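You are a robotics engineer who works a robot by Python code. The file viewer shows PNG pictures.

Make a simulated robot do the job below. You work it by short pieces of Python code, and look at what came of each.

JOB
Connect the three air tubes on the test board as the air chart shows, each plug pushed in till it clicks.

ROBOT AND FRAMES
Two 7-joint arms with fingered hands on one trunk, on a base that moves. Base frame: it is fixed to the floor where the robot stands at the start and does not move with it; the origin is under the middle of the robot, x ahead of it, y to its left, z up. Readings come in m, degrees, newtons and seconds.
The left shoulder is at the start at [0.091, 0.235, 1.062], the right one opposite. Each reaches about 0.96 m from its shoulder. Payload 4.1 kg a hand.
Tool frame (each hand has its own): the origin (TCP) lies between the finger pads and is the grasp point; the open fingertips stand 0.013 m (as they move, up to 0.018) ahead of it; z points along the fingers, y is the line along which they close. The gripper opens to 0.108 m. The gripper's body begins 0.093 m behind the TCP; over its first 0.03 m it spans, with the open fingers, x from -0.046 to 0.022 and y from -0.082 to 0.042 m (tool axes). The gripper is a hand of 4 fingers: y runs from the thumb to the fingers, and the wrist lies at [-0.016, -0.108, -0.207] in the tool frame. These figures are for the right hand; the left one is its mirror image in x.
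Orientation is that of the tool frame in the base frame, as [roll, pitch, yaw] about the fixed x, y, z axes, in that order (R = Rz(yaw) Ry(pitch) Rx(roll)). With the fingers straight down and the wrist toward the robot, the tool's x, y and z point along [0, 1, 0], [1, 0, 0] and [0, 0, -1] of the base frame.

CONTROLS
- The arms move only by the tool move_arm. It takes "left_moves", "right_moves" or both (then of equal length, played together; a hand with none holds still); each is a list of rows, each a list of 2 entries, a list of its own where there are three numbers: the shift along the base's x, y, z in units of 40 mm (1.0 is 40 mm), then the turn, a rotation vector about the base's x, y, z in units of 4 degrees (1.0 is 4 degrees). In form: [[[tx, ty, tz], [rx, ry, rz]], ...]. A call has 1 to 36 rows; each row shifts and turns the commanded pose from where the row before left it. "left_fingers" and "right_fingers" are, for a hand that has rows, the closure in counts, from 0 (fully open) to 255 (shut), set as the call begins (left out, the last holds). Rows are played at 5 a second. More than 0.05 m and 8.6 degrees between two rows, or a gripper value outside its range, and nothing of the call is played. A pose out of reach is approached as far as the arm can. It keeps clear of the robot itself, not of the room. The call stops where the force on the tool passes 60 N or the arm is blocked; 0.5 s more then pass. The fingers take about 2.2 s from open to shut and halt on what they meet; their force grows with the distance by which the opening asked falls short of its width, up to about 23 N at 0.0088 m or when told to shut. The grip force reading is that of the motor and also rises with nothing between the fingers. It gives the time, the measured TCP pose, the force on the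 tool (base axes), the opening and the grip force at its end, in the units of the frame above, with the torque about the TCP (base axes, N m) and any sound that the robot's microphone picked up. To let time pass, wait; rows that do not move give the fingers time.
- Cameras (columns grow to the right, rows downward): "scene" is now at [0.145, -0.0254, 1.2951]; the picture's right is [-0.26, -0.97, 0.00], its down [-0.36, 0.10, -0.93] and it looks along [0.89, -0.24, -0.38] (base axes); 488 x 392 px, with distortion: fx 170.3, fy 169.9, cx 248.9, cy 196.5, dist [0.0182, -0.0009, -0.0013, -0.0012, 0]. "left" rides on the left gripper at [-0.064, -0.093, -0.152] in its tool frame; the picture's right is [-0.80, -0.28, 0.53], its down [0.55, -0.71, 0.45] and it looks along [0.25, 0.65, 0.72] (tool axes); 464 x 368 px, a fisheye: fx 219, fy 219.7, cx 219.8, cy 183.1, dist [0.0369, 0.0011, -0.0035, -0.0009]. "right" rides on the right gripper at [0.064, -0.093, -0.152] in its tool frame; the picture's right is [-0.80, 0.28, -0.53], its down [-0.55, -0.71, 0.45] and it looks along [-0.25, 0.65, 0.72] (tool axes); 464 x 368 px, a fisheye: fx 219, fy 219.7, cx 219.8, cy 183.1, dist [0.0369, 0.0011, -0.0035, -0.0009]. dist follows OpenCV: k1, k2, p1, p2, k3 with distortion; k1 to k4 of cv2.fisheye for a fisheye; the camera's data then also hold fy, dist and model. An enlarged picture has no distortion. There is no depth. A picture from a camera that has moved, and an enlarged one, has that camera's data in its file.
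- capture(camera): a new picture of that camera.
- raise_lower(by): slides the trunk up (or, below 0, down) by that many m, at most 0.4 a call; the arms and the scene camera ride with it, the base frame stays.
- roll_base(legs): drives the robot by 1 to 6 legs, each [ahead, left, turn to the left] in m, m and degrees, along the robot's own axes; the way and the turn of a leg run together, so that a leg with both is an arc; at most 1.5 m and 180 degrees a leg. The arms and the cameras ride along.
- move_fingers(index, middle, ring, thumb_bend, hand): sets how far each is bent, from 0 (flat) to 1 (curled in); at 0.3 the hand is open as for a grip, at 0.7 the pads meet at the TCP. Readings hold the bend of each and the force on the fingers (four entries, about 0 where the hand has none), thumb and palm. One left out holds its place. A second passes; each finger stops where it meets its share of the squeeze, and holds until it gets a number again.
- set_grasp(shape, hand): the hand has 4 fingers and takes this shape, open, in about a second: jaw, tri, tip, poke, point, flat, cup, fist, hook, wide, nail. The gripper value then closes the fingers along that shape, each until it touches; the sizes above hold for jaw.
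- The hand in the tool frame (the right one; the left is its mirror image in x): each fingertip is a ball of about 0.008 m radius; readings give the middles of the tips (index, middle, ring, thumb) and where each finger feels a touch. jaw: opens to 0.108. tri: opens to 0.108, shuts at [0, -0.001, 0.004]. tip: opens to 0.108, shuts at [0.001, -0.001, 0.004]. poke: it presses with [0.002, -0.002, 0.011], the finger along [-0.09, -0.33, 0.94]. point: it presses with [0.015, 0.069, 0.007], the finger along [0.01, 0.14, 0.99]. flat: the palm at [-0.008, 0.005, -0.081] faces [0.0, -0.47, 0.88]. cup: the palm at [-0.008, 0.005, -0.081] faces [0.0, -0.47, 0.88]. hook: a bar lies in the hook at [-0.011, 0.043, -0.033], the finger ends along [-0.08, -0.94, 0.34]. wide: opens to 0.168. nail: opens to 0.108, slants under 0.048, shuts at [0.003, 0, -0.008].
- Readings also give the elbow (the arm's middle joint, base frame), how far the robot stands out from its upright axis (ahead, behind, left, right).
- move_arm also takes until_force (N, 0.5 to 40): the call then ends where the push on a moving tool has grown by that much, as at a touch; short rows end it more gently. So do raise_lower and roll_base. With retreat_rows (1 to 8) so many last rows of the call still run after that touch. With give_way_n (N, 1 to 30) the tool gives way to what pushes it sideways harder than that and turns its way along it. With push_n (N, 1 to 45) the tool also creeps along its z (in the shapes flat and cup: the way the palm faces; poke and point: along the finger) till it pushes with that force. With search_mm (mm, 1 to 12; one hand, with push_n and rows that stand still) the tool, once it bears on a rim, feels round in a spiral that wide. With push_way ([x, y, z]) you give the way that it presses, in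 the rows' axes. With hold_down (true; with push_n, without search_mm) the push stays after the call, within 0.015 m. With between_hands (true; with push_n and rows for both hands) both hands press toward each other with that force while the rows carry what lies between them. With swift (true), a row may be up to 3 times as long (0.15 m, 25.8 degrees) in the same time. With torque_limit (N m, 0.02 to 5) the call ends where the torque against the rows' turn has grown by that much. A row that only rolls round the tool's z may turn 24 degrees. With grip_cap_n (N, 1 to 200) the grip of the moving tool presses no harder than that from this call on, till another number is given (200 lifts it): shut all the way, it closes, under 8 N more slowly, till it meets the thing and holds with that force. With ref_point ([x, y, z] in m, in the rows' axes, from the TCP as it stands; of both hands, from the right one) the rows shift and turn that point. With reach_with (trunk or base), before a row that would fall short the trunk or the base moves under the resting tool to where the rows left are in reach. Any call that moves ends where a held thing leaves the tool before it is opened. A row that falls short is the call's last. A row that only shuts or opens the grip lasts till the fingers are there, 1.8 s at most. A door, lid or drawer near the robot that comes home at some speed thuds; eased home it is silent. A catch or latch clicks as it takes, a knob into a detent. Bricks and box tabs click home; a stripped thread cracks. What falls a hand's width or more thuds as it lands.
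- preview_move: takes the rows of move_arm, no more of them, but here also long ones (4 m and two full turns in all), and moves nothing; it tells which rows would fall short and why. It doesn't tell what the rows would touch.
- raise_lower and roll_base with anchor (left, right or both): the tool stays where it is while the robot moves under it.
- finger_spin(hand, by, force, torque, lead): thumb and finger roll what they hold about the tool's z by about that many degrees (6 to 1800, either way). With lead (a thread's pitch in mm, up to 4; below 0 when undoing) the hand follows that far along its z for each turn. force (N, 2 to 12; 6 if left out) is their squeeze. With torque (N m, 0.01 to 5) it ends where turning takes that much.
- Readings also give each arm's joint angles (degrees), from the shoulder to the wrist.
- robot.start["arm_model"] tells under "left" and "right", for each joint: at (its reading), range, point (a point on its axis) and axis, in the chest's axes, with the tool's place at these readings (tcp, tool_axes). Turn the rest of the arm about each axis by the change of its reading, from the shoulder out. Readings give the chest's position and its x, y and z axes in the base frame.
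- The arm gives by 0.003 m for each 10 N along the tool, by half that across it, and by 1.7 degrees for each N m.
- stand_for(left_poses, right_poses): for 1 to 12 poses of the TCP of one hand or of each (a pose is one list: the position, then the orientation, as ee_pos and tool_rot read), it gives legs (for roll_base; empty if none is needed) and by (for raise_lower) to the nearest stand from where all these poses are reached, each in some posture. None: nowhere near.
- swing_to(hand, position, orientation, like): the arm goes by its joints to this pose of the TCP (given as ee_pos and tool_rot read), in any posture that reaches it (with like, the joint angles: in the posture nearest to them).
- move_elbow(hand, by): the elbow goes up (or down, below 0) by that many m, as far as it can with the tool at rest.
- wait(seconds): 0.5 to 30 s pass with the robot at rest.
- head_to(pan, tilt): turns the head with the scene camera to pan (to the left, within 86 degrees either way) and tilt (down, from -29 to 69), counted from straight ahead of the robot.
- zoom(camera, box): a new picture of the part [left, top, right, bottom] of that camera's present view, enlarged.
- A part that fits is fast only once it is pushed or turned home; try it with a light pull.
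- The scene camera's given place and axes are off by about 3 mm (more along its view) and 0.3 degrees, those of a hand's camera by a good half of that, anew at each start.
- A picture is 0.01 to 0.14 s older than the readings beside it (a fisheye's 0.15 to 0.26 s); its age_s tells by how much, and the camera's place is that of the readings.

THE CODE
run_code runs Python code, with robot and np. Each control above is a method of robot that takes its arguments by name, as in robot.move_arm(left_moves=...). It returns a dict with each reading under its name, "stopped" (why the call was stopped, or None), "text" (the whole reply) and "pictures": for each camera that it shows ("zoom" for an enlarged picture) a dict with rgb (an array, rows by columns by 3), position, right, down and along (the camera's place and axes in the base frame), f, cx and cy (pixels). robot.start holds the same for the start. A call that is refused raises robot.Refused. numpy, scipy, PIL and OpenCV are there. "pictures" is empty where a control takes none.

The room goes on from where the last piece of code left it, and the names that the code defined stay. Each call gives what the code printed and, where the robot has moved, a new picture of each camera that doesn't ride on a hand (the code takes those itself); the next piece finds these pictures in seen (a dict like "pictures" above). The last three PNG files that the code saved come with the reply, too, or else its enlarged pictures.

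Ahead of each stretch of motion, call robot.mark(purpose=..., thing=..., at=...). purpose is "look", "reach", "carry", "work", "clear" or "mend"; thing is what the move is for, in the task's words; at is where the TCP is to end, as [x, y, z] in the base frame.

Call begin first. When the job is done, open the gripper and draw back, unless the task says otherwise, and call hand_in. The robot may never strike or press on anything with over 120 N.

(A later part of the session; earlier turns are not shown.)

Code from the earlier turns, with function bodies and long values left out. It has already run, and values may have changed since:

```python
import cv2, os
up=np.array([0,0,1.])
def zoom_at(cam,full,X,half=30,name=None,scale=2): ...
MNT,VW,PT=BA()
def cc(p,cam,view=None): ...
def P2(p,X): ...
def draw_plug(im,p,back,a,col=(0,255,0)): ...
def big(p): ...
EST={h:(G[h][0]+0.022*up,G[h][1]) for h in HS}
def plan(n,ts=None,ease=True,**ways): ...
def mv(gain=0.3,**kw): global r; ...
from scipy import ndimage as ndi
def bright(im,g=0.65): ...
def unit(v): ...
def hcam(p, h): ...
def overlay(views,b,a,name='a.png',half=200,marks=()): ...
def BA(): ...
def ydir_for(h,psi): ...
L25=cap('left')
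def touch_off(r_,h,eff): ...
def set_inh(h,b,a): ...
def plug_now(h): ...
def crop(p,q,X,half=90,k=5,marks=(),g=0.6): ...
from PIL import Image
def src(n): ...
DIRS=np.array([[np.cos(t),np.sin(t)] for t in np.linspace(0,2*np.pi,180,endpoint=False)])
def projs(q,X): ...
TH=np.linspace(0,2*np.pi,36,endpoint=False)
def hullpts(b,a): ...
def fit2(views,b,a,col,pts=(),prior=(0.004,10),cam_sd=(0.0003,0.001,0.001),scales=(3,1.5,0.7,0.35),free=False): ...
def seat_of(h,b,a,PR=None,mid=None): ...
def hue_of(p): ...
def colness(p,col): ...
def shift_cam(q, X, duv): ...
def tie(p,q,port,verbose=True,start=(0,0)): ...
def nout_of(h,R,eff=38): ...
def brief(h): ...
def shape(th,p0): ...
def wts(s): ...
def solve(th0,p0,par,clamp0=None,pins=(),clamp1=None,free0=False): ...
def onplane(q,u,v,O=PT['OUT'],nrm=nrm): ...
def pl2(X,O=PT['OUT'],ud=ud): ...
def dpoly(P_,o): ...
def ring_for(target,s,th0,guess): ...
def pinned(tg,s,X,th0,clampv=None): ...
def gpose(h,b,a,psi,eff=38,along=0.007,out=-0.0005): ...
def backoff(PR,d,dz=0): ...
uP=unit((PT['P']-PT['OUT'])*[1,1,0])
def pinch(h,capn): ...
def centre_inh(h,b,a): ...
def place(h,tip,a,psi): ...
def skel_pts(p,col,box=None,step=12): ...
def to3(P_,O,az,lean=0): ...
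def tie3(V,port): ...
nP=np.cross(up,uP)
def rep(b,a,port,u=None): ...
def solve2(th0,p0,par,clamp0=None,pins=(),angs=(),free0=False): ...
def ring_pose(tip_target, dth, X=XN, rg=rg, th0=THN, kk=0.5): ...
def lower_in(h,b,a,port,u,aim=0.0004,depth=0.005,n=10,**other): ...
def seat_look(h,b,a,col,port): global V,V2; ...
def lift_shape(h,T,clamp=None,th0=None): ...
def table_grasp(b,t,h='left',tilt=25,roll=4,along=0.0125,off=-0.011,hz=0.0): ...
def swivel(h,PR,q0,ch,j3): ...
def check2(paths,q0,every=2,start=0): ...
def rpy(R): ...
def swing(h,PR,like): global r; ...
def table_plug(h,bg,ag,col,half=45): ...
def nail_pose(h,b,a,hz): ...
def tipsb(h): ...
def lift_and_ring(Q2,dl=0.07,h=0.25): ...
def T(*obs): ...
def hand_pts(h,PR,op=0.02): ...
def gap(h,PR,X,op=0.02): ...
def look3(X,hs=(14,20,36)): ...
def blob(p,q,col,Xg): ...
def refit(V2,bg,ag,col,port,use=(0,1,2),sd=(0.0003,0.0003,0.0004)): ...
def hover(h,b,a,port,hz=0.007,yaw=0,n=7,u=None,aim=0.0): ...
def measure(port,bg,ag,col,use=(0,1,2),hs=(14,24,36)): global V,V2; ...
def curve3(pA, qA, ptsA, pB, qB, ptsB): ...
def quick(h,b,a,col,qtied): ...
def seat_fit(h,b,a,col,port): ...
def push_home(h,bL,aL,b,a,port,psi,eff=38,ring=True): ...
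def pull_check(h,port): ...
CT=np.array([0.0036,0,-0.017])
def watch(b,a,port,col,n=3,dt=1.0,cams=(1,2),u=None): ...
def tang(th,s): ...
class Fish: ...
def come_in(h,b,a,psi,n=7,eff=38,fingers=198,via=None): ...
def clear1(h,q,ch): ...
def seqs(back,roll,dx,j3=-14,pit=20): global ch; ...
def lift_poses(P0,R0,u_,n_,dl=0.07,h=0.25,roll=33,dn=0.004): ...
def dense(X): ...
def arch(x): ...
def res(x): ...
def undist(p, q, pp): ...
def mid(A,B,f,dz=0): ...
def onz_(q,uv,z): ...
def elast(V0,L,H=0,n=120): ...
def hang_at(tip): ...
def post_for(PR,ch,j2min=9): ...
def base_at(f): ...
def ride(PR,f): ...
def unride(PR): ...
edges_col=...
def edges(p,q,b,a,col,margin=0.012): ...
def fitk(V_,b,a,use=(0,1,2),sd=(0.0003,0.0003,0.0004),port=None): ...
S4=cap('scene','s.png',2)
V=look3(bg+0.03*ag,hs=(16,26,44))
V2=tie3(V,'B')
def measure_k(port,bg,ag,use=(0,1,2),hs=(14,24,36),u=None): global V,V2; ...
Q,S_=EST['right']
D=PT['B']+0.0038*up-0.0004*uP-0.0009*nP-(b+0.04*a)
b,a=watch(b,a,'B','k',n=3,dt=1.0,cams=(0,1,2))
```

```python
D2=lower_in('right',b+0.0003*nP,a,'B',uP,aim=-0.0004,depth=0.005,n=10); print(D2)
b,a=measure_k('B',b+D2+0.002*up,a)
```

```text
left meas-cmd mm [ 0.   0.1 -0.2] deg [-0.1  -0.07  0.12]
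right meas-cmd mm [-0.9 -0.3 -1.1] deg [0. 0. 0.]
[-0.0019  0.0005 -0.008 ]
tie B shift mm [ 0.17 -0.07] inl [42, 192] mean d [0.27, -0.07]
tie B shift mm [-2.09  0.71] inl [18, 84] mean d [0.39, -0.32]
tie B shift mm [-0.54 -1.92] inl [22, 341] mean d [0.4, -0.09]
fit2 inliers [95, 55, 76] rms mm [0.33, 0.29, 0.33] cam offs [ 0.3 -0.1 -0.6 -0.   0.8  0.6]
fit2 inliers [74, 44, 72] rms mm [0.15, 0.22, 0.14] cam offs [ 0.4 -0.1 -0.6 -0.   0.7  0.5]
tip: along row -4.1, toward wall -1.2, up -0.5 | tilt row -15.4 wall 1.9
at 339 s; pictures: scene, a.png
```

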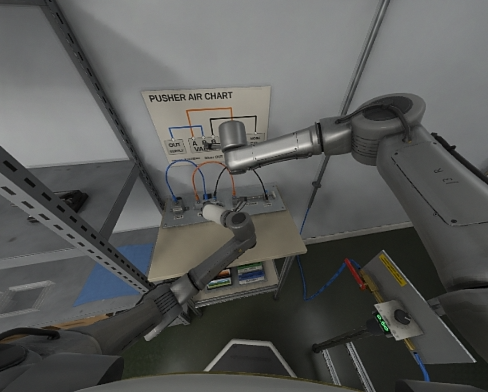

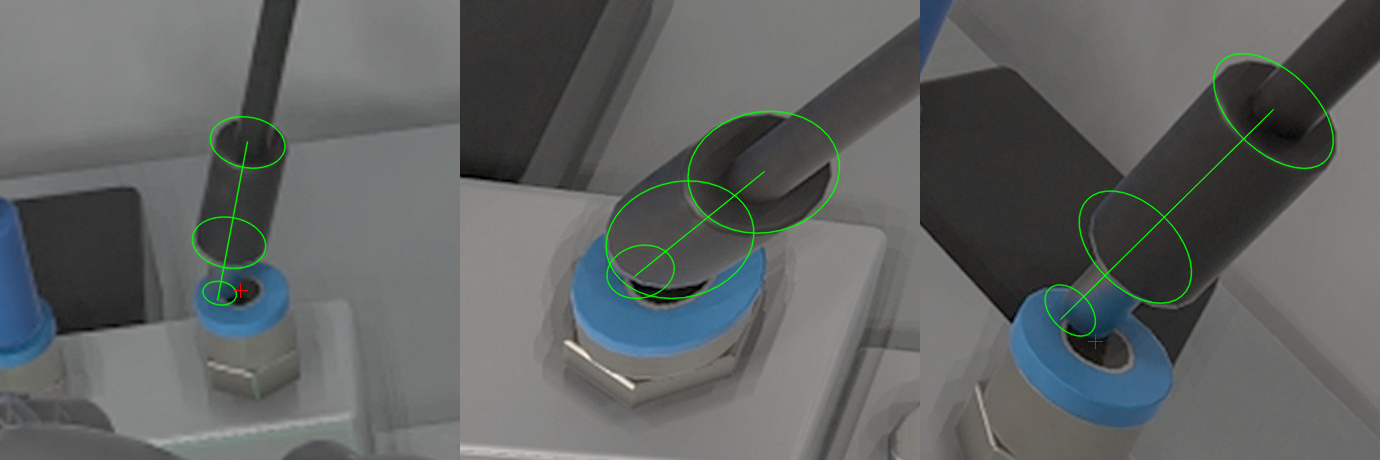

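```python
def blue_edges(p,q,X):
    pxm=2*q['f']/np.linalg.norm(X-q['position'])
    C=cv2.GaussianBlur(colness(p,'c').astype(np.float32),(0,0),1.2); m=(C>0.5).astype(np.uint8)
    pts=np.vstack([c[:,0] for c in cv2.findContours(m,cv2.RETR_LIST,cv2.CHAIN_APPROX_NONE)[0] if len(c)>30]).astype(float); pts=pts[np.linalg.norm(pts-P2(q,X),axis=1)<0.014*pxm]
    C2=cv2.GaussianBlur(m.astype(np.float32),(0,0),2.5); ij=pts.astype(int)
    n=-np.c_[cv2.Sobel(C2,cv2.CV_32F,1,0)[ij[:,1],ij[:,0]],cv2.Sobel(C2,cv2.CV_32F,0,1)[ij[:,1],ij[:,0]]]; n/=np.linalg.norm(n,axis=1)[:,None]+1e-9
    return pts+0.5*n,n,pxm
cir=np.c_[np.cos(TH),np.sin(TH),0*TH]
def collar_res(Vs,Es,x,geo):
    ri,ro,hc,tp=geo; out=[]
    for k,((p,q,X),(pts,n,pxm)) in enumerate(zip(Vs,Es)):
        hi=(projs(q,X+ri*1e-3*cir)@DIRS.T).max(0); ho=(projs(q,np.vstack([X+ro*1e-3*cir-tp*1e-3*up,X+ro*1e-3*cir-hc*1e-3*up]))@DIRS.T).max(0)
        for h_,sg in ((hi,-1),(ho,1)):
            D=(pts-x[2*k:2*k+2]*1e-3*pxm)@DIRS.T-h_; i=D.argmax(1); out.append((D[np.arange(len(i)),i]/pxm*1000,(DIRS[i]*n).sum(1)*sg))
    return out
def collar_fit(Vs,geo,free):
    Es=[blue_edges(*v) for v in Vs]; nv=len(Vs); y=np.r_[np.zeros(2*nv),geo]
    for sc in (0.7,0.4,0.25,0.15,0.15):
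        W=[(c_>0.85)/(1+(d/sc)**2)**2 for d,c_ in collar_res(Vs,Es,y[:2*nv],y[2*nv:])]
        f=lambda y:np.r_[np.concatenate([np.sqrt(w)*d for (d,c_),w in zip(collar_res(Vs,Es,y[:2*nv],y[2*nv:]),W)]),(y[2*nv:]-geo)*np.where(free,0.3,300)]
        f0=f(y); J=np.array([(f(y+0.02*e)-f0)/0.02 for e in np.eye(len(y))]).T; y=y-np.linalg.lstsq(J,f0,rcond=None)[0]
    print('shifts',y[:2*nv].round(2),'geo',y[2*nv:].round(2),'inl',[int((w>0.4).sum()) for w in W]); return y,Es
VN=[(p_,q_) for p_,q_ in look3(PT['NOSE'],hs=(12,14,14))[:2]]
Vs=[(p_,q_,PT['B']) for p_,q_ in V2]+[(p_,tie(p_,q_,'NOSE')[0],PT['NOSE']) for p_,q_ in VN]
y,Es=collar_fit(Vs,np.array([4.1,8.4,3.5,0.4]),[1,1,1,1])
outs=[]
for k,(p_,q_,X) in enumerate(Vs):
    q3=shift_cam(q_,X,y[2*k:2*k+2]*1e-3*Es[k][2]); im=bright(big(p_)); g=y[-4:]*1e-3
    for C_ in (X+g[0]*cir,X+g[1]*cir-g[3]*up,X+g[1]*cir-g[2]*up): cv2.polylines(im,[np.int32(projs(q3,C_)*16)],True,(0,255,0),1,cv2.LINE_AA,4)
    c_=np.int32(P2(q3,X)); w=int(0.013*Es[k][2]); im=cv2.copyMakeBorder(im,w,w,w,w,0); outs.append(cv2.resize(im[c_[1]:c_[1]+2*w,c_[0]:c_[0]+2*w],(380,380),interpolation=cv2.INTER_CUBIC))
Image.fromarray(np.hstack(outs)).save('b.png')
```

```text
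tie NOSE shift mm [ 0.25 -0.27] inl [68, 184] mean d [0.27, -0.07]
tie NOSE shift mm [0.38 0.67] inl [34, 409] mean d [0.46, -0.01]
shifts [-0.03  0.05 -1.98  0.43  0.06  0.16  0.03  0.05 -0.08  0.01] geo [4.24 8.42 3.29 0.42] inl [46, 148, 78, 85, 98, 257, 82, 159, 184, 333]
at 339 s; pictures: b.png
```

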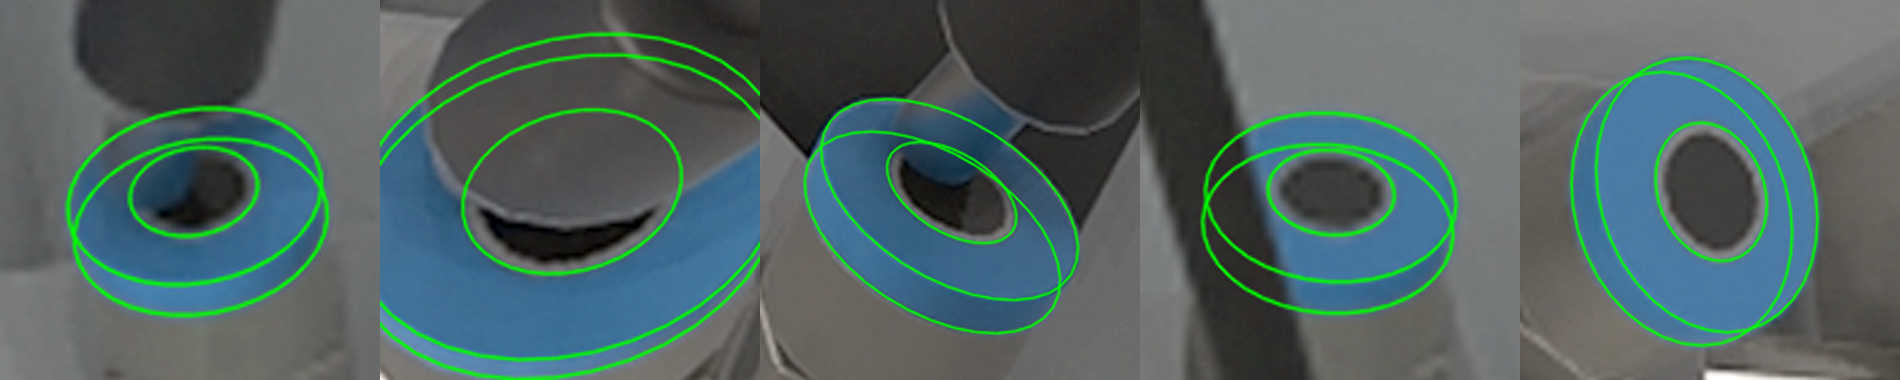

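```python
def recenter(p,q,X,half=0.042,N=464):
    z=unit(X-q['position']); x=unit(np.cross(q['down'],z)); y_=np.cross(z,x); d=np.linalg.norm(X-q['position']); f=(N/2)*d/half
    K0=np.array([[q['f'],0,q['cx']],[0,q['f'],q['cy']],[0,0,1]]); K1=np.array([[f,0,(N-1)/2],[0,f,(N-1)/2],[0,0,1]])
    H=K0@np.array([q['right'],q['down'],q['along']])@np.array([x,y_,z]).T@np.linalg.inv(K1)
    im=cv2.warpPerspective(p['rgb'],H,(N,N),flags=cv2.INTER_CUBIC|cv2.WARP_INVERSE_MAP,borderMode=cv2.BORDER_REPLICATE)
    q2=dict(rgb=im,position=q['position'],right=x,down=y_,along=z,f=f,cx=(N-1)/2,cy=(N-1)/2); return dict(q2),q2
RI,RO,HC=0.00424,0.00842,0.0033
def look3c(X,hs=(14,24,36)): return [recenter(p_,q_,X,hf) for (p_,q_),hf in zip(look3(X,hs),(0.05,0.036,0.036))]
def measure_k(port,bg,ag,use=(0,1,2),hs=(14,26,38),u=None,tied=True):
    global V,V2
    V=look3c(bg+0.026*ag,hs=hs); V2=tie3(V,port) if tied else V
    W=[V2[k] for k in use]; sd=[(0.0003,0.0003,0.0004)[k] for k in use]
    b,a=fit2(W,bg,ag,'k',prior=(0.01,6),cam_sd=sd,scales=(3,2,1.2))
    b,a=fitk(V2,b,a,use=use,port=port); rep(b,a,port,u); overlay(V2,b,a,'a.png',310,marks=[PT[port]]); return b,a
b,a=measure_k('B',b,a)
```

```text
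tie B shift mm [ 0.15 -0.01] inl [124, 320] mean d [-0.04, -0.03]
tie B shift mm [-1.17  0.06] inl [139, 386] mean d [0.01, -0.01]
tie B shift mm [-0.46 -1.56] inl [177, 426] mean d [0.04, -0.02]
fit2 inliers [99, 51, 75] rms mm [0.2, 0.29, 0.31] cam offs [-0.   0.2 -0.  -0.2  0.1  0.2]
fit2 inliers [86, 41, 75] rms mm [0.13, 0.16, 0.13] cam offs [-0.   0.1 -0.1 -0.1  0.   0.2]
tip: along row -3.7, toward wall -0.6, up -0.4 | tilt row -15.6 wall 2.7
at 339 s; pictures: a.png
```

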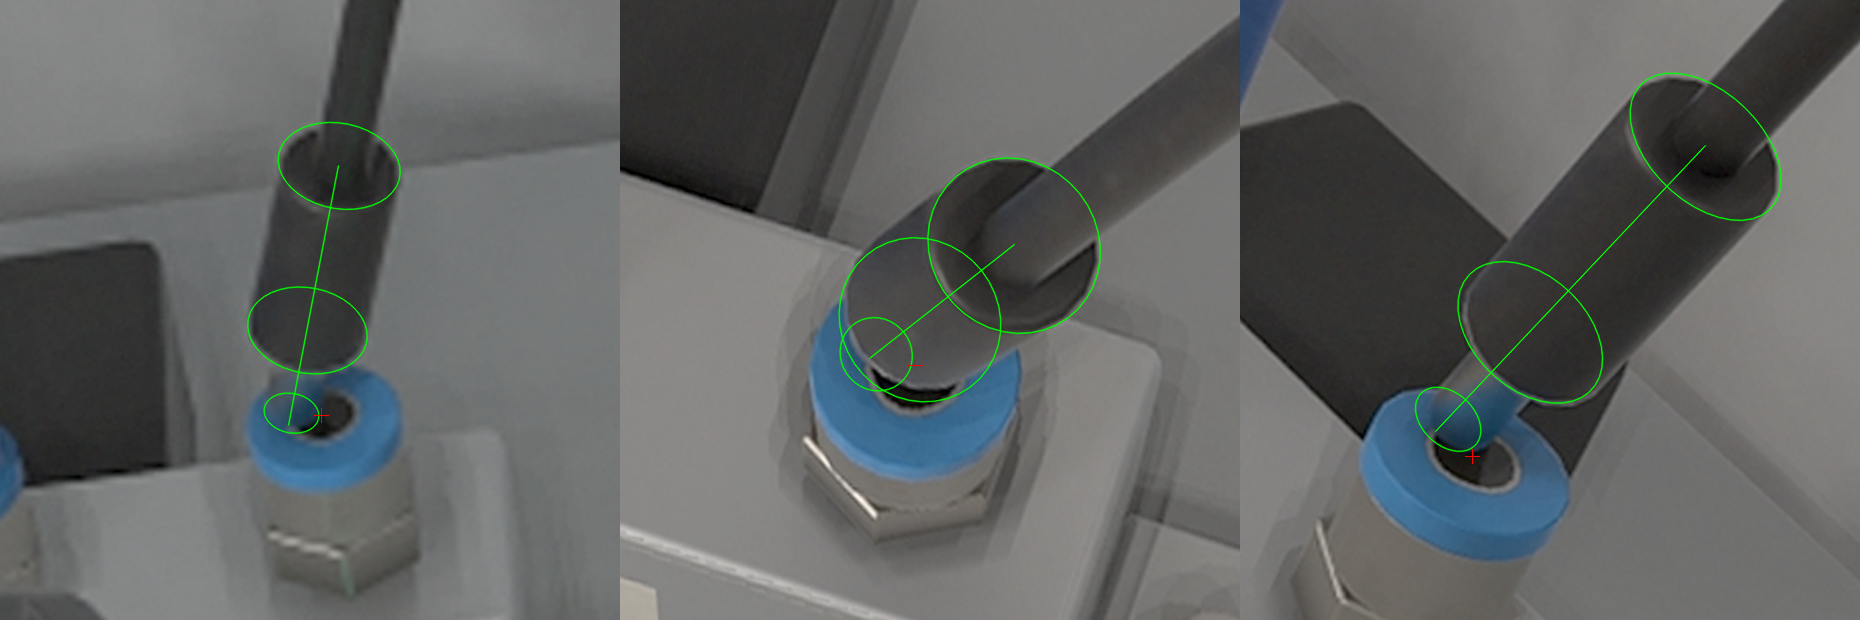

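```python
import io,contextlib
def best_fit(V_,b,a,use=(0,1,2),sd=(0.0002,0.0002,0.0002),starts=8,spread=1.0):
    W=[V_[k] for k in use]; rs=np.random.RandomState(1); out=[]
    for i in range(starts):
        g=b+0.0125*a+(rs.randn(3)*0.0008*spread if i else 0); a0=unit(a+(rs.randn(3)*0.04*spread if i else 0))
        with contextlib.redirect_stdout(io.StringIO()) as f: bb,aa=fit2(W,g-0.0125*a0,a0,'k',prior=(0.01,8),cam_sd=[sd[k] for k in use],scales=(1.0,0.6,0.35,0.25))
        s=f.getvalue(); n=eval(s.split('inliers')[1].split('rms')[0]); out.append((sum(n),bb,aa,s.strip()))
    out.sort(key=lambda o:-o[0]); return out
def show_edges(V_,b,a,name='a.png',half=310,marks=()):
    out=[]
    for p,q in V_:
        im=bright(big(p)); draw_plug(im,q,b,a)
        for u_ in edges(p,q,b,a,'k')[0]: cv2.circle(im,tuple(np.int32(np.round(u_))),1,(255,255,0),-1)
        for X in marks: cv2.drawMarker(im,tuple(np.int32(P2(q,X))),(255,0,0),cv2.MARKER_CROSS,14,1)
        c=np.int32(P2(q,b+0.022*a)); im=cv2.copyMakeBorder(im,half,half,half,half,0); out.append(im[c[1]:c[1]+2*half,c[0]:c[0]+2*half])
    Image.fromarray(np.hstack(out)).save(name)
o=best_fit(V2,b,a)
for n_,bb,aa,s in o[:5]: print(s); rep(bb,aa,'B')
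b,a=o[0][1:3]; show_edges(V2,b,a,marks=[PT['B']])
```

```text
fit2 inliers [78, 47, 61] rms mm [0.1, 0.13, 0.11] cam offs [ 0.   0.1 -0.  -0.1  0.1 -0. ]
tip: along row -3.9, toward wall -0.1, up -0.7 | tilt row -15.7 wall 3.0
fit2 inliers [75, 39, 66] rms mm [0.12, 0.13, 0.11] cam offs [-0.  0. -0. -0.  0.  0.]
tip: along row -3.8, toward wall -0.4, up -0.7 | tilt row -15.6 wall 2.6
fit2 inliers [85, 36, 58] rms mm [0.11, 0.1, 0.12] cam offs [ 0.1  0.1 -0.  -0.1 -0.  -0. ]
tip: along row -4.0, toward wall 0.5, up -1.0 | tilt row -16.0 wall 3.7
fit2 inliers [80, 36, 58] rms mm [0.11, 0.12, 0.12] cam offs [ 0.   0.1 -0.  -0.   0.1  0. ]
tip: along row -3.8, toward wall -0.4, up -0.7 | tilt row -15.6 wall 2.6
fit2 inliers [71, 44, 50] rms mm [0.12, 0.1, 0.12] cam offs [ 0.1  0.1  0.  -0.1 -0.  -0.1]
tip: along row -4.0, toward wall 0.5, up -0.9 | tilt row -15.9 wall 3.8
at 339 s; pictures: a.png
```

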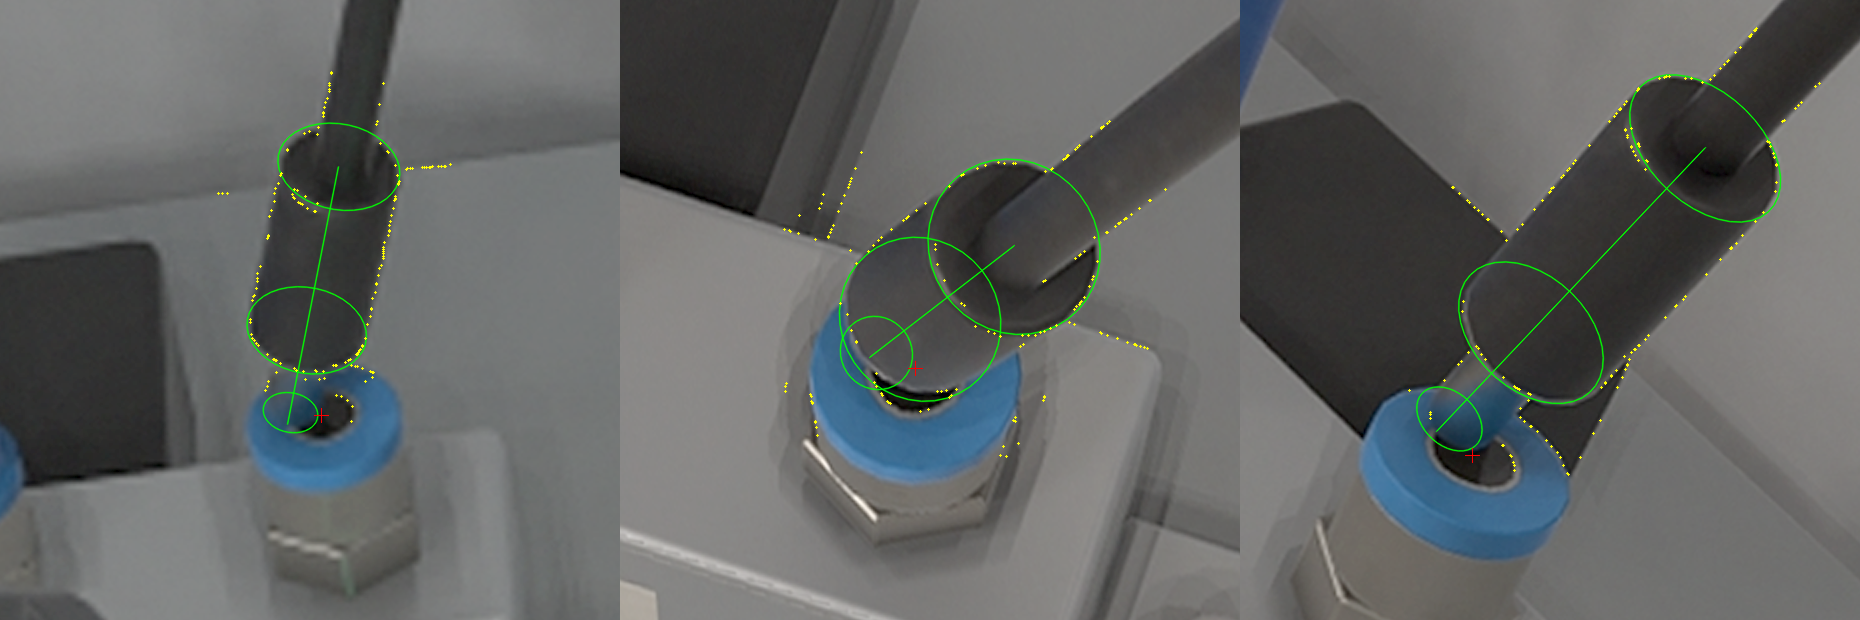

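```python
def edges(p,q,b,a,col,margin=0.012):
    if col!='k': return edges_col(p,q,b,a,col,margin)
    im=big(p).astype(np.float32); S_=np.sqrt(im.sum(2)+3*np.clip(im[...,2]-im[...,0]-8,0,None)+10); G_=cv2.GaussianBlur(S_,(0,0),1.8)
    gx=cv2.Sobel(G_,cv2.CV_32F,1,0)/8; gy=cv2.Sobel(G_,cv2.CV_32F,0,1)/8; m=np.hypot(gx,gy)
    ys,xs=np.nonzero(m>0.16); pts=np.c_[xs,ys].astype(float); n=np.c_[gx[ys,xs],gy[ys,xs]]/m[ys,xs][:,None]
    at=lambda I,P: ndi.map_coordinates(I,[P[:,1],P[:,0]],order=1,mode='nearest')
    m0,m1,m2=m[ys,xs],at(m,pts+n),at(m,pts-n); k=(m0>=m1)&(m0>m2); pts,n,m0,m1,m2=pts[k],n[k],m0[k],m1[k],m2[k]
    pts=pts+n*(0.5*(m1-m2)/(2*m0-m1-m2+1e-6))[:,None]+0.4*n
    inn,out=at(G_,pts-7*n)**2,at(G_,pts+7*n)**2; k=(inn<235)&(out>1.3*inn)&(out>110); pts,n=pts[k],n[k]
    pxm=2*q['f']/np.linalg.norm(b-q['position'])
    h=(projs(q,hullpts(b,a))@DIRS.T).max(0); D=pts@DIRS.T-h; d=D.max(1); ok=(DIRS[D.argmax(1)]*n).sum(1)>0.7
    k=np.nonzero((d<0.005*pxm)&(d>-0.005*pxm)&ok)[0]
    k=k[np.random.RandomState(0).permutation(len(k))[:170]]; return pts[k],n[k],pxm
o=best_fit(V2,b,a)
for n_,bb,aa,s in o[:4]: print(s); rep(bb,aa,'B')
b,a=o[0][1:3]; show_edges(V2,b,a,marks=[PT['B']])
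outs=[]
for cam,full,hf in (('scene',S4,8),('left',hcam(L25,'left'),16)):
    p_=zoom_at(cam,full,PT['B']+0.005*up,hf); outs.append(cv2.resize(bright(p_['rgb'][:392,:464] if cam=='left' else p_['rgb'][:392,:464],0.55),None,fx=2,fy=2,interpolation=cv2.INTER_CUBIC))
Image.fromarray(np.hstack(outs)).save('b.png')
```

```text
fit2 inliers [131, 66, 125] rms mm [0.11, 0.16, 0.11] cam offs [ 0.   0.  -0.  -0.1  0.   0. ]
tip: along row -3.8, toward wall -0.4, up -0.7 | tilt row -15.6 wall 2.5
fit2 inliers [108, 74, 116] rms mm [0.12, 0.16, 0.11] cam offs [-0.   0.1 -0.1 -0.   0.1  0.1]
tip: along row -3.6, toward wall -1.1, up -0.5 | tilt row -15.3 wall 1.6
fit2 inliers [108, 67, 117] rms mm [0.12, 0.16, 0.11] cam offs [-0.   0.1 -0.1 -0.   0.1  0. ]
tip: along row -3.6, toward wall -1.0, up -0.6 | tilt row -15.4 wall 1.8
fit2 inliers [115, 64, 113] rms mm [0.11, 0.17, 0.12] cam offs [-0.   0.1 -0.1 -0.1  0.1  0. ]
tip: along row -3.7, toward wall -0.6, up -0.6 | tilt row -15.6 wall 2.4
at 339 s; pictures: a.png, b.png
```

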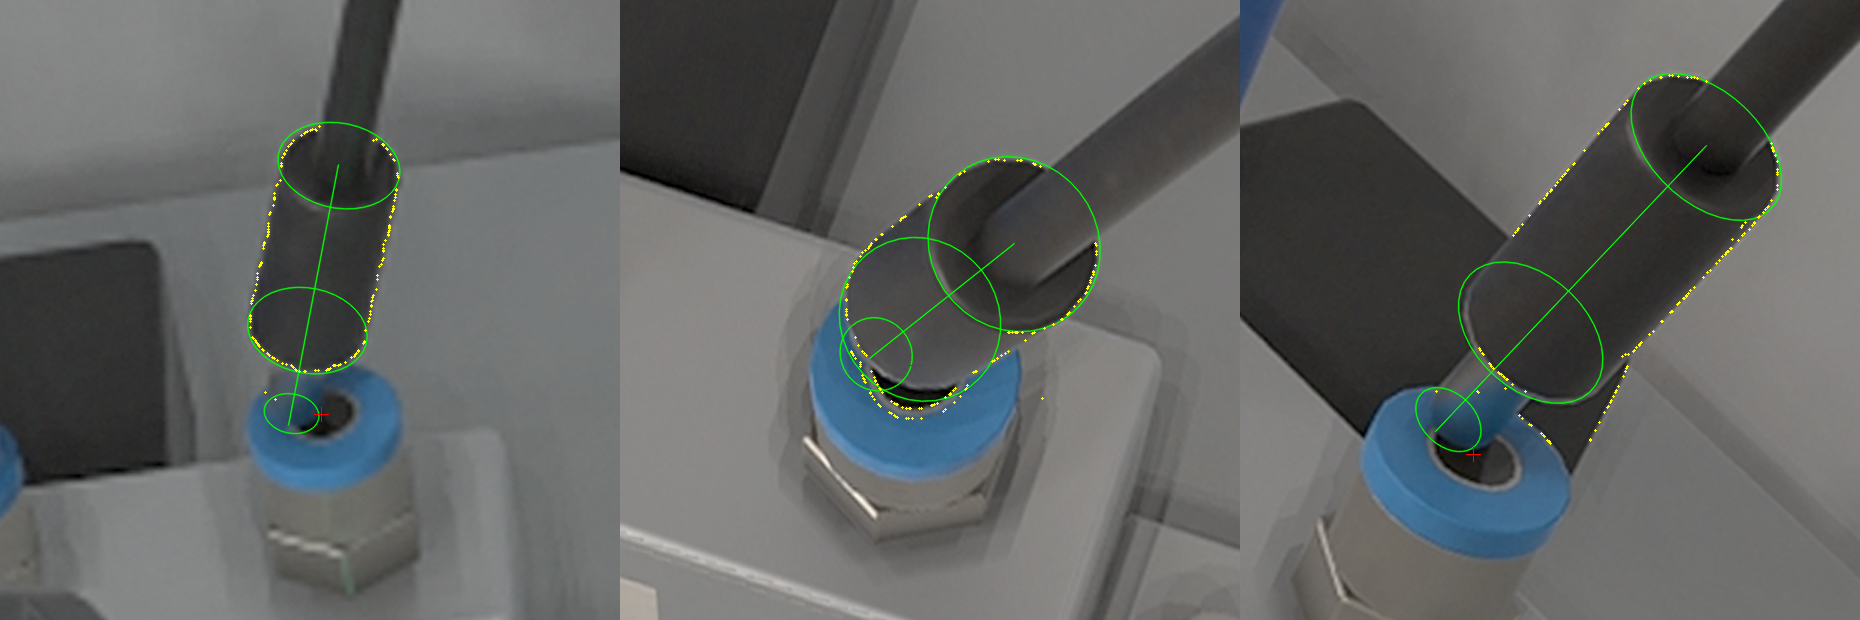

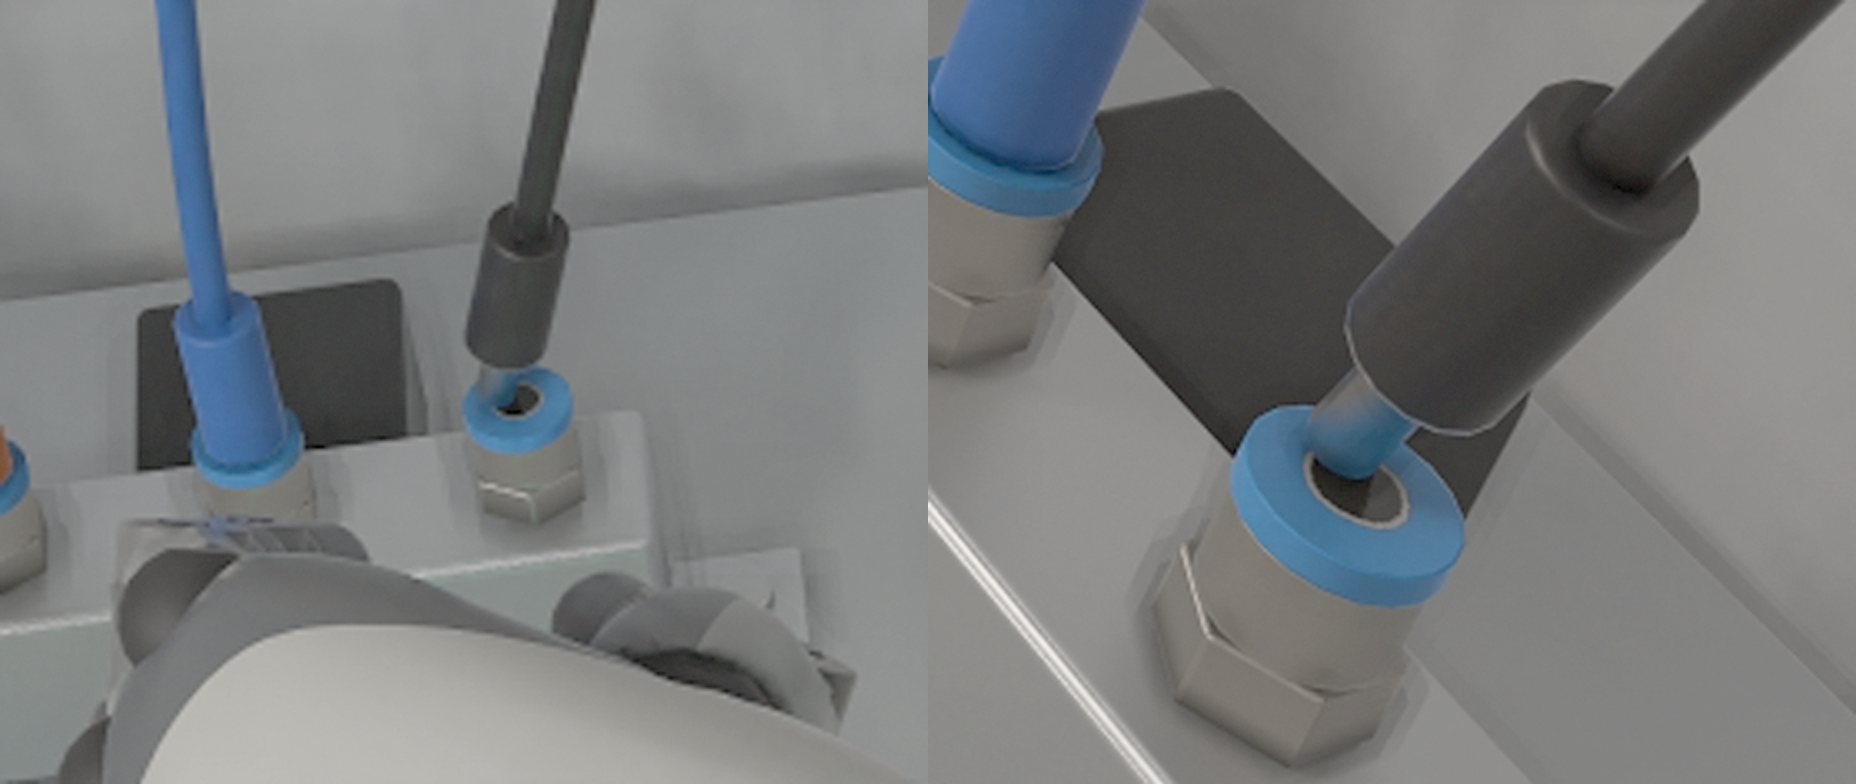

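```python
if 'edges_k0' not in globals(): edges_k0=edges
PORTX=PT['B']
def edges(p,q,b,a,col,margin=0.012):
    pts,n,pxm=edges_k0(p,q,b,a,col,margin)
    if col!='k': return pts,n,pxm
    D=pts@DIRS.T-(projs(q,PORTX+0.0040*cir)@DIRS.T).max(0); d=D.max(1)/pxm*1000; al=(DIRS[D.argmax(1)]*n).sum(1)
    k=~((abs(d)<0.9)&(al>0.9)); return pts[k],n[k],pxm
o=best_fit(V2,b,a)
for n_,bb,aa,s in o[:4]: print(s); rep(bb,aa,'B')
b,a=o[0][1:3]; show_edges(V2,b,a,marks=[PT['B']])
# tube model: how the resting tip answers small ring moves
Q,S_=EST['right']; print('tip rel ring centre',b+0.04*a-Q-S_@CT)
```

```text
fit2 inliers [140, 94, 115] rms mm [0.11, 0.07, 0.11] cam offs [ 0.1  0.   0.  -0.1 -0.1 -0. ]
tip: along row -4.0, toward wall 0.7, up -1.1 | tilt row -15.9 wall 3.9
fit2 inliers [129, 96, 111] rms mm [0.12, 0.07, 0.11] cam offs [ 0.1  0.1  0.  -0.1 -0.1 -0.1]
tip: along row -4.0, toward wall 0.9, up -1.2 | tilt row -15.8 wall 4.2
fit2 inliers [130, 99, 106] rms mm [0.12, 0.08, 0.12] cam offs [ 0.1  0.1  0.  -0.1 -0.1 -0.1]
tip: along row -4.0, toward wall 0.9, up -1.2 | tilt row -15.9 wall 4.2
fit2 inliers [127, 91, 113] rms mm [0.12, 0.08, 0.13] cam offs [ 0.1  0.1 -0.  -0.1 -0.  -0.1]
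tip: along row -4.0, toward wall 0.6, up -1.0 | tilt row -15.9 wall 3.9
tip rel ring centre [ 0.0242  0.1329 -0.2176]
at 339 s; pictures: a.png
```

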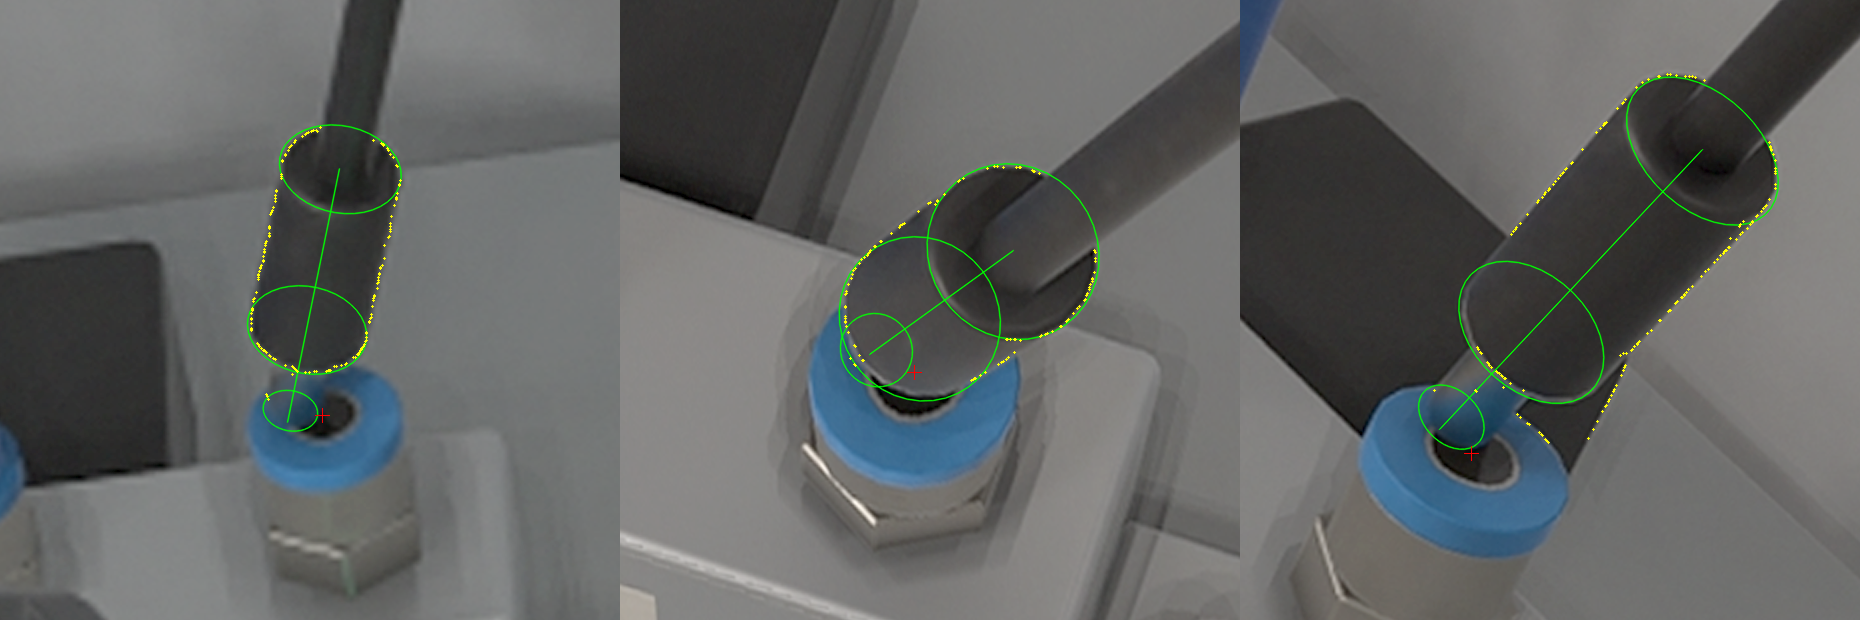

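```python
Q,S_=EST['right']; D=0.0036*uP-0.0007*nP+0.0014*up
robot.mark(purpose='mend',thing='black plug into B',at=(Q+D).tolist())
mv(gain=0,**plan(7,right=[(Q+D,S_)])); robot.wait(seconds=0.8)
b,a=measure_k('B',b+0.003*uP-0.001*up,a)
o=best_fit(V2,b,a,starts=4)
for n_,bb,aa,s in o[:2]: print(s); rep(bb,aa,'B')
b,a=o[0][1:3]; show_edges(V2,b,a,marks=[PT['B']])
```

```text
left meas-cmd mm [ 0.   0.1 -0.2] deg [-0.1  -0.07  0.12]
right meas-cmd mm [ 0.4 -1.  -0.7] deg [0. 0. 0.]
tie B shift mm [0.12 0.02] inl [99, 341] mean d [-0.12, -0.04]
tie B shift mm [-1.03  0.05] inl [145, 398] mean d [-0.03, -0.02]
tie B shift mm [-0.53 -1.6 ] inl [116, 458] mean d [-0.08, 0.01]
fit2 inliers [162, 125, 144] rms mm [0.18, 0.19, 0.29] cam offs [-0.1  0.2 -0.  -0.4  0.1  0.4]
fit2 inliers [143, 103, 134] rms mm [0.15, 0.12, 0.13] cam offs [-0.   0.1 -0.  -0.2  0.1  0.2]
tip: along row 1.2, toward wall -1.1, up -0.7 | tilt row -15.6 wall 4.2
fit2 inliers [131, 112, 125] rms mm [0.13, 0.07, 0.1] cam offs [ 0.  -0.  -0.  -0.1 -0.   0. ]
tip: along row 1.0, toward wall -0.5, up -1.2 | tilt row -15.8 wall 4.7
fit2 inliers [127, 108, 124] rms mm [0.12, 0.07, 0.09] cam offs [-0. -0.  0. -0. -0.  0.]
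tip: along row 1.0, toward wall -0.3, up -1.2 | tilt row -15.8 wall 4.8
at 341 s; pictures: scene, a.png
```

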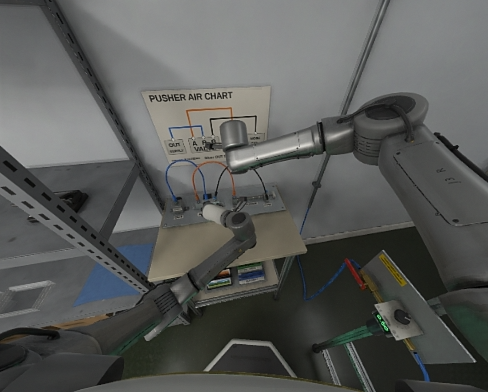

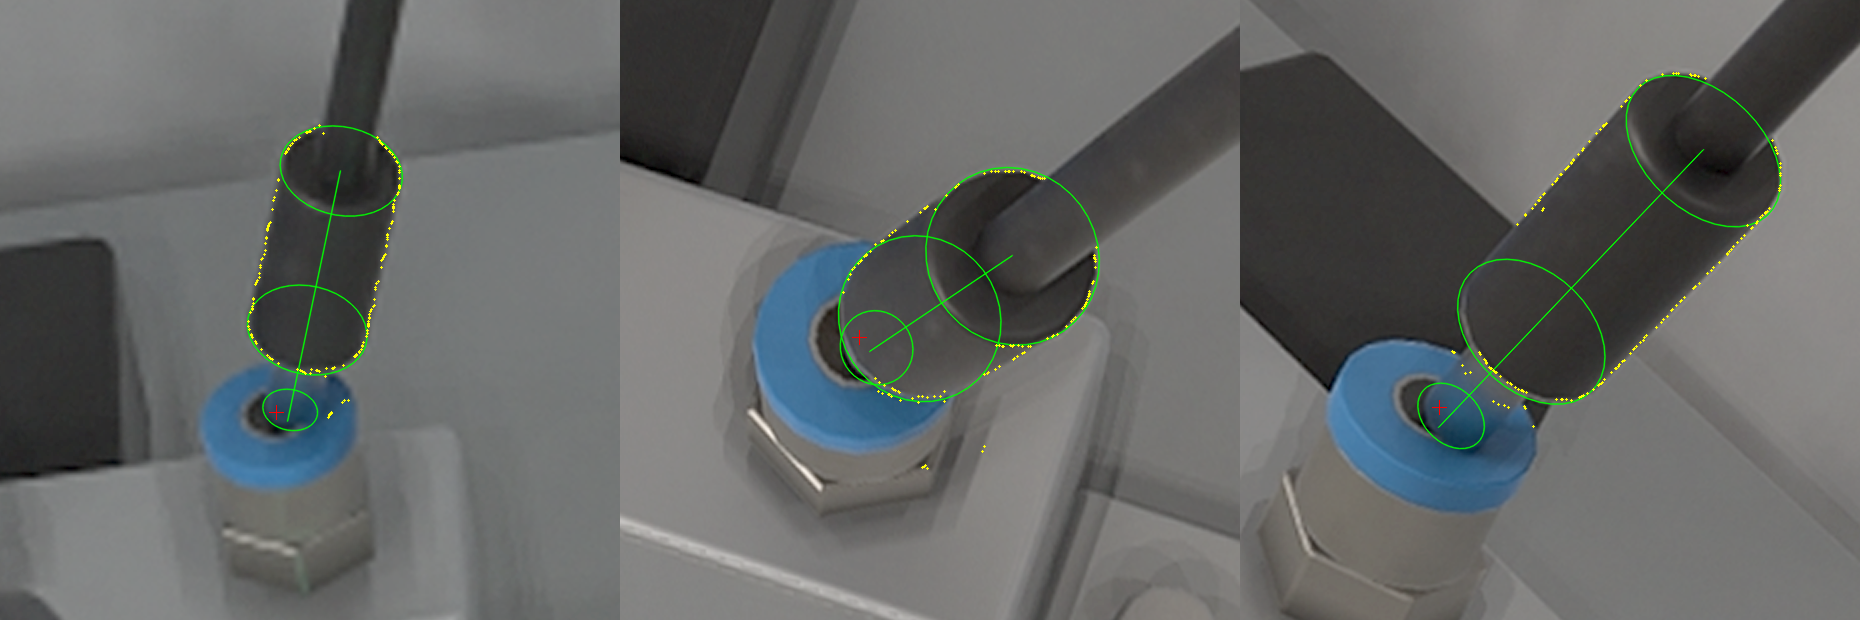

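```python
outs=[]
for cam,full,hf in (('scene',S4,10),('left',hcam(L25,'left'),20)):
    p_=zoom_at(cam,full,PT['B']+0.004*up,hf); q_=cc(p_,'scene') if cam=='scene' else hcam(p_,cam); p3,q3=recenter(p_,q_,PT['B']+0.004*up,0.014)
    outs.append(bright(big(p3),0.6))
Image.fromarray(np.hstack(outs)).save('b.png')
Q,S_=EST['right']; print('tip rel ring centre',b+0.04*a-Q-S_@CT)
```

```text
tip rel ring centre [ 0.0239  0.1315 -0.219 ]
at 341 s; pictures: b.png
```

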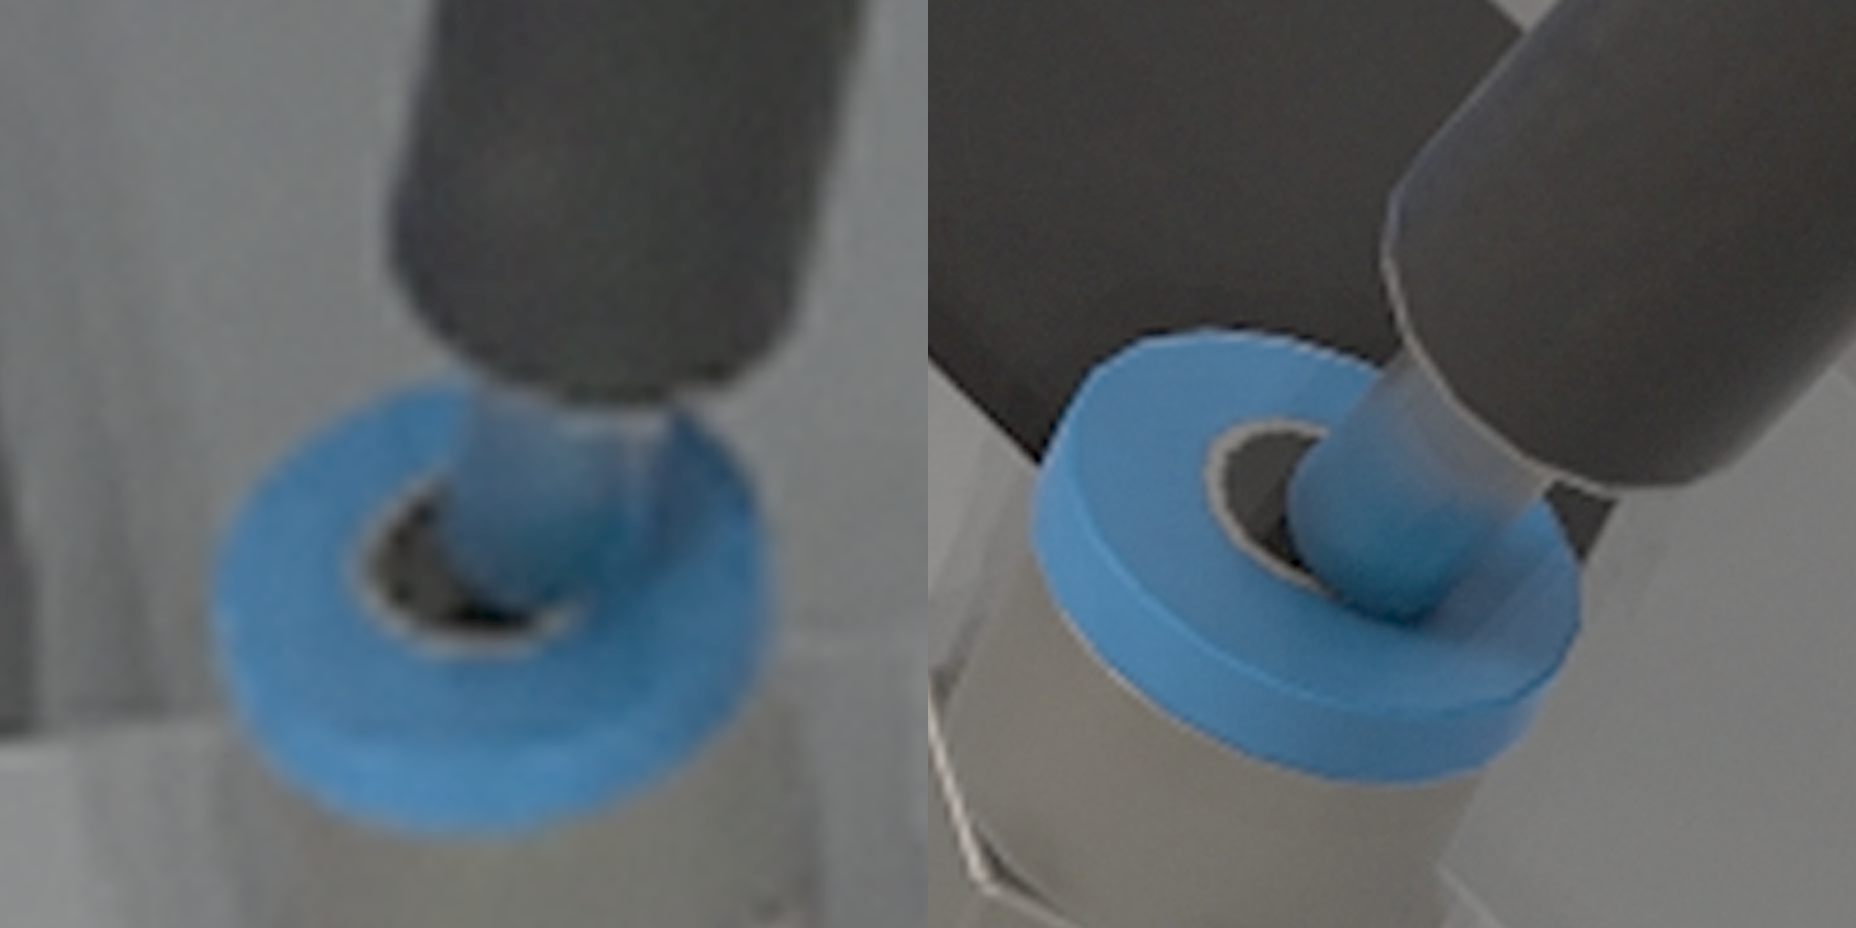

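```python
def settle_fit(port,bg,ag,u=None,use=(0,1,2)):
    with contextlib.redirect_stdout(io.StringIO()): b,a=measure_k(port,bg,ag,u=u,use=use)
    o=best_fit(V2,b,a,starts=4,use=use)
    for n_,bb,aa,s in o[:2]: print(s); rep(bb,aa,port,u)
    b,a=o[0][1:3]; show_edges(V2,b,a,marks=[PT[port]]); return b,a
Q,S_=EST['right']; D=-0.0005*uP+0.0007*nP-0.0009*up
robot.mark(purpose='mend',thing='black plug into B',at=(Q+D).tolist())
mv(gain=0,**plan(7,right=[(Q+D,S_)])); robot.wait(seconds=0.8)
b,a=settle_fit('B',b-0.001*uP+0.0005*nP-0.001*up,a)
```

```text
left meas-cmd mm [ 0.   0.  -0.2] deg [-0.1  -0.07  0.12]
right meas-cmd mm [ 0.1 -0.3 -0.2] deg [0. 0. 0.]
fit2 inliers [120, 113, 130] rms mm [0.13, 0.06, 0.1] cam offs [-0. -0.  0. -0. -0.  0.]
tip: along row -0.1, toward wall -0.5, up -2.2 | tilt row -16.0 wall 4.7
fit2 inliers [127, 115, 121] rms mm [0.13, 0.06, 0.13] cam offs [-0.   0.  -0.  -0.1  0.   0.1]
tip: along row -0.1, toward wall -0.7, up -2.0 | tilt row -16.2 wall 4.4
at 344 s; pictures: scene, a.png
```

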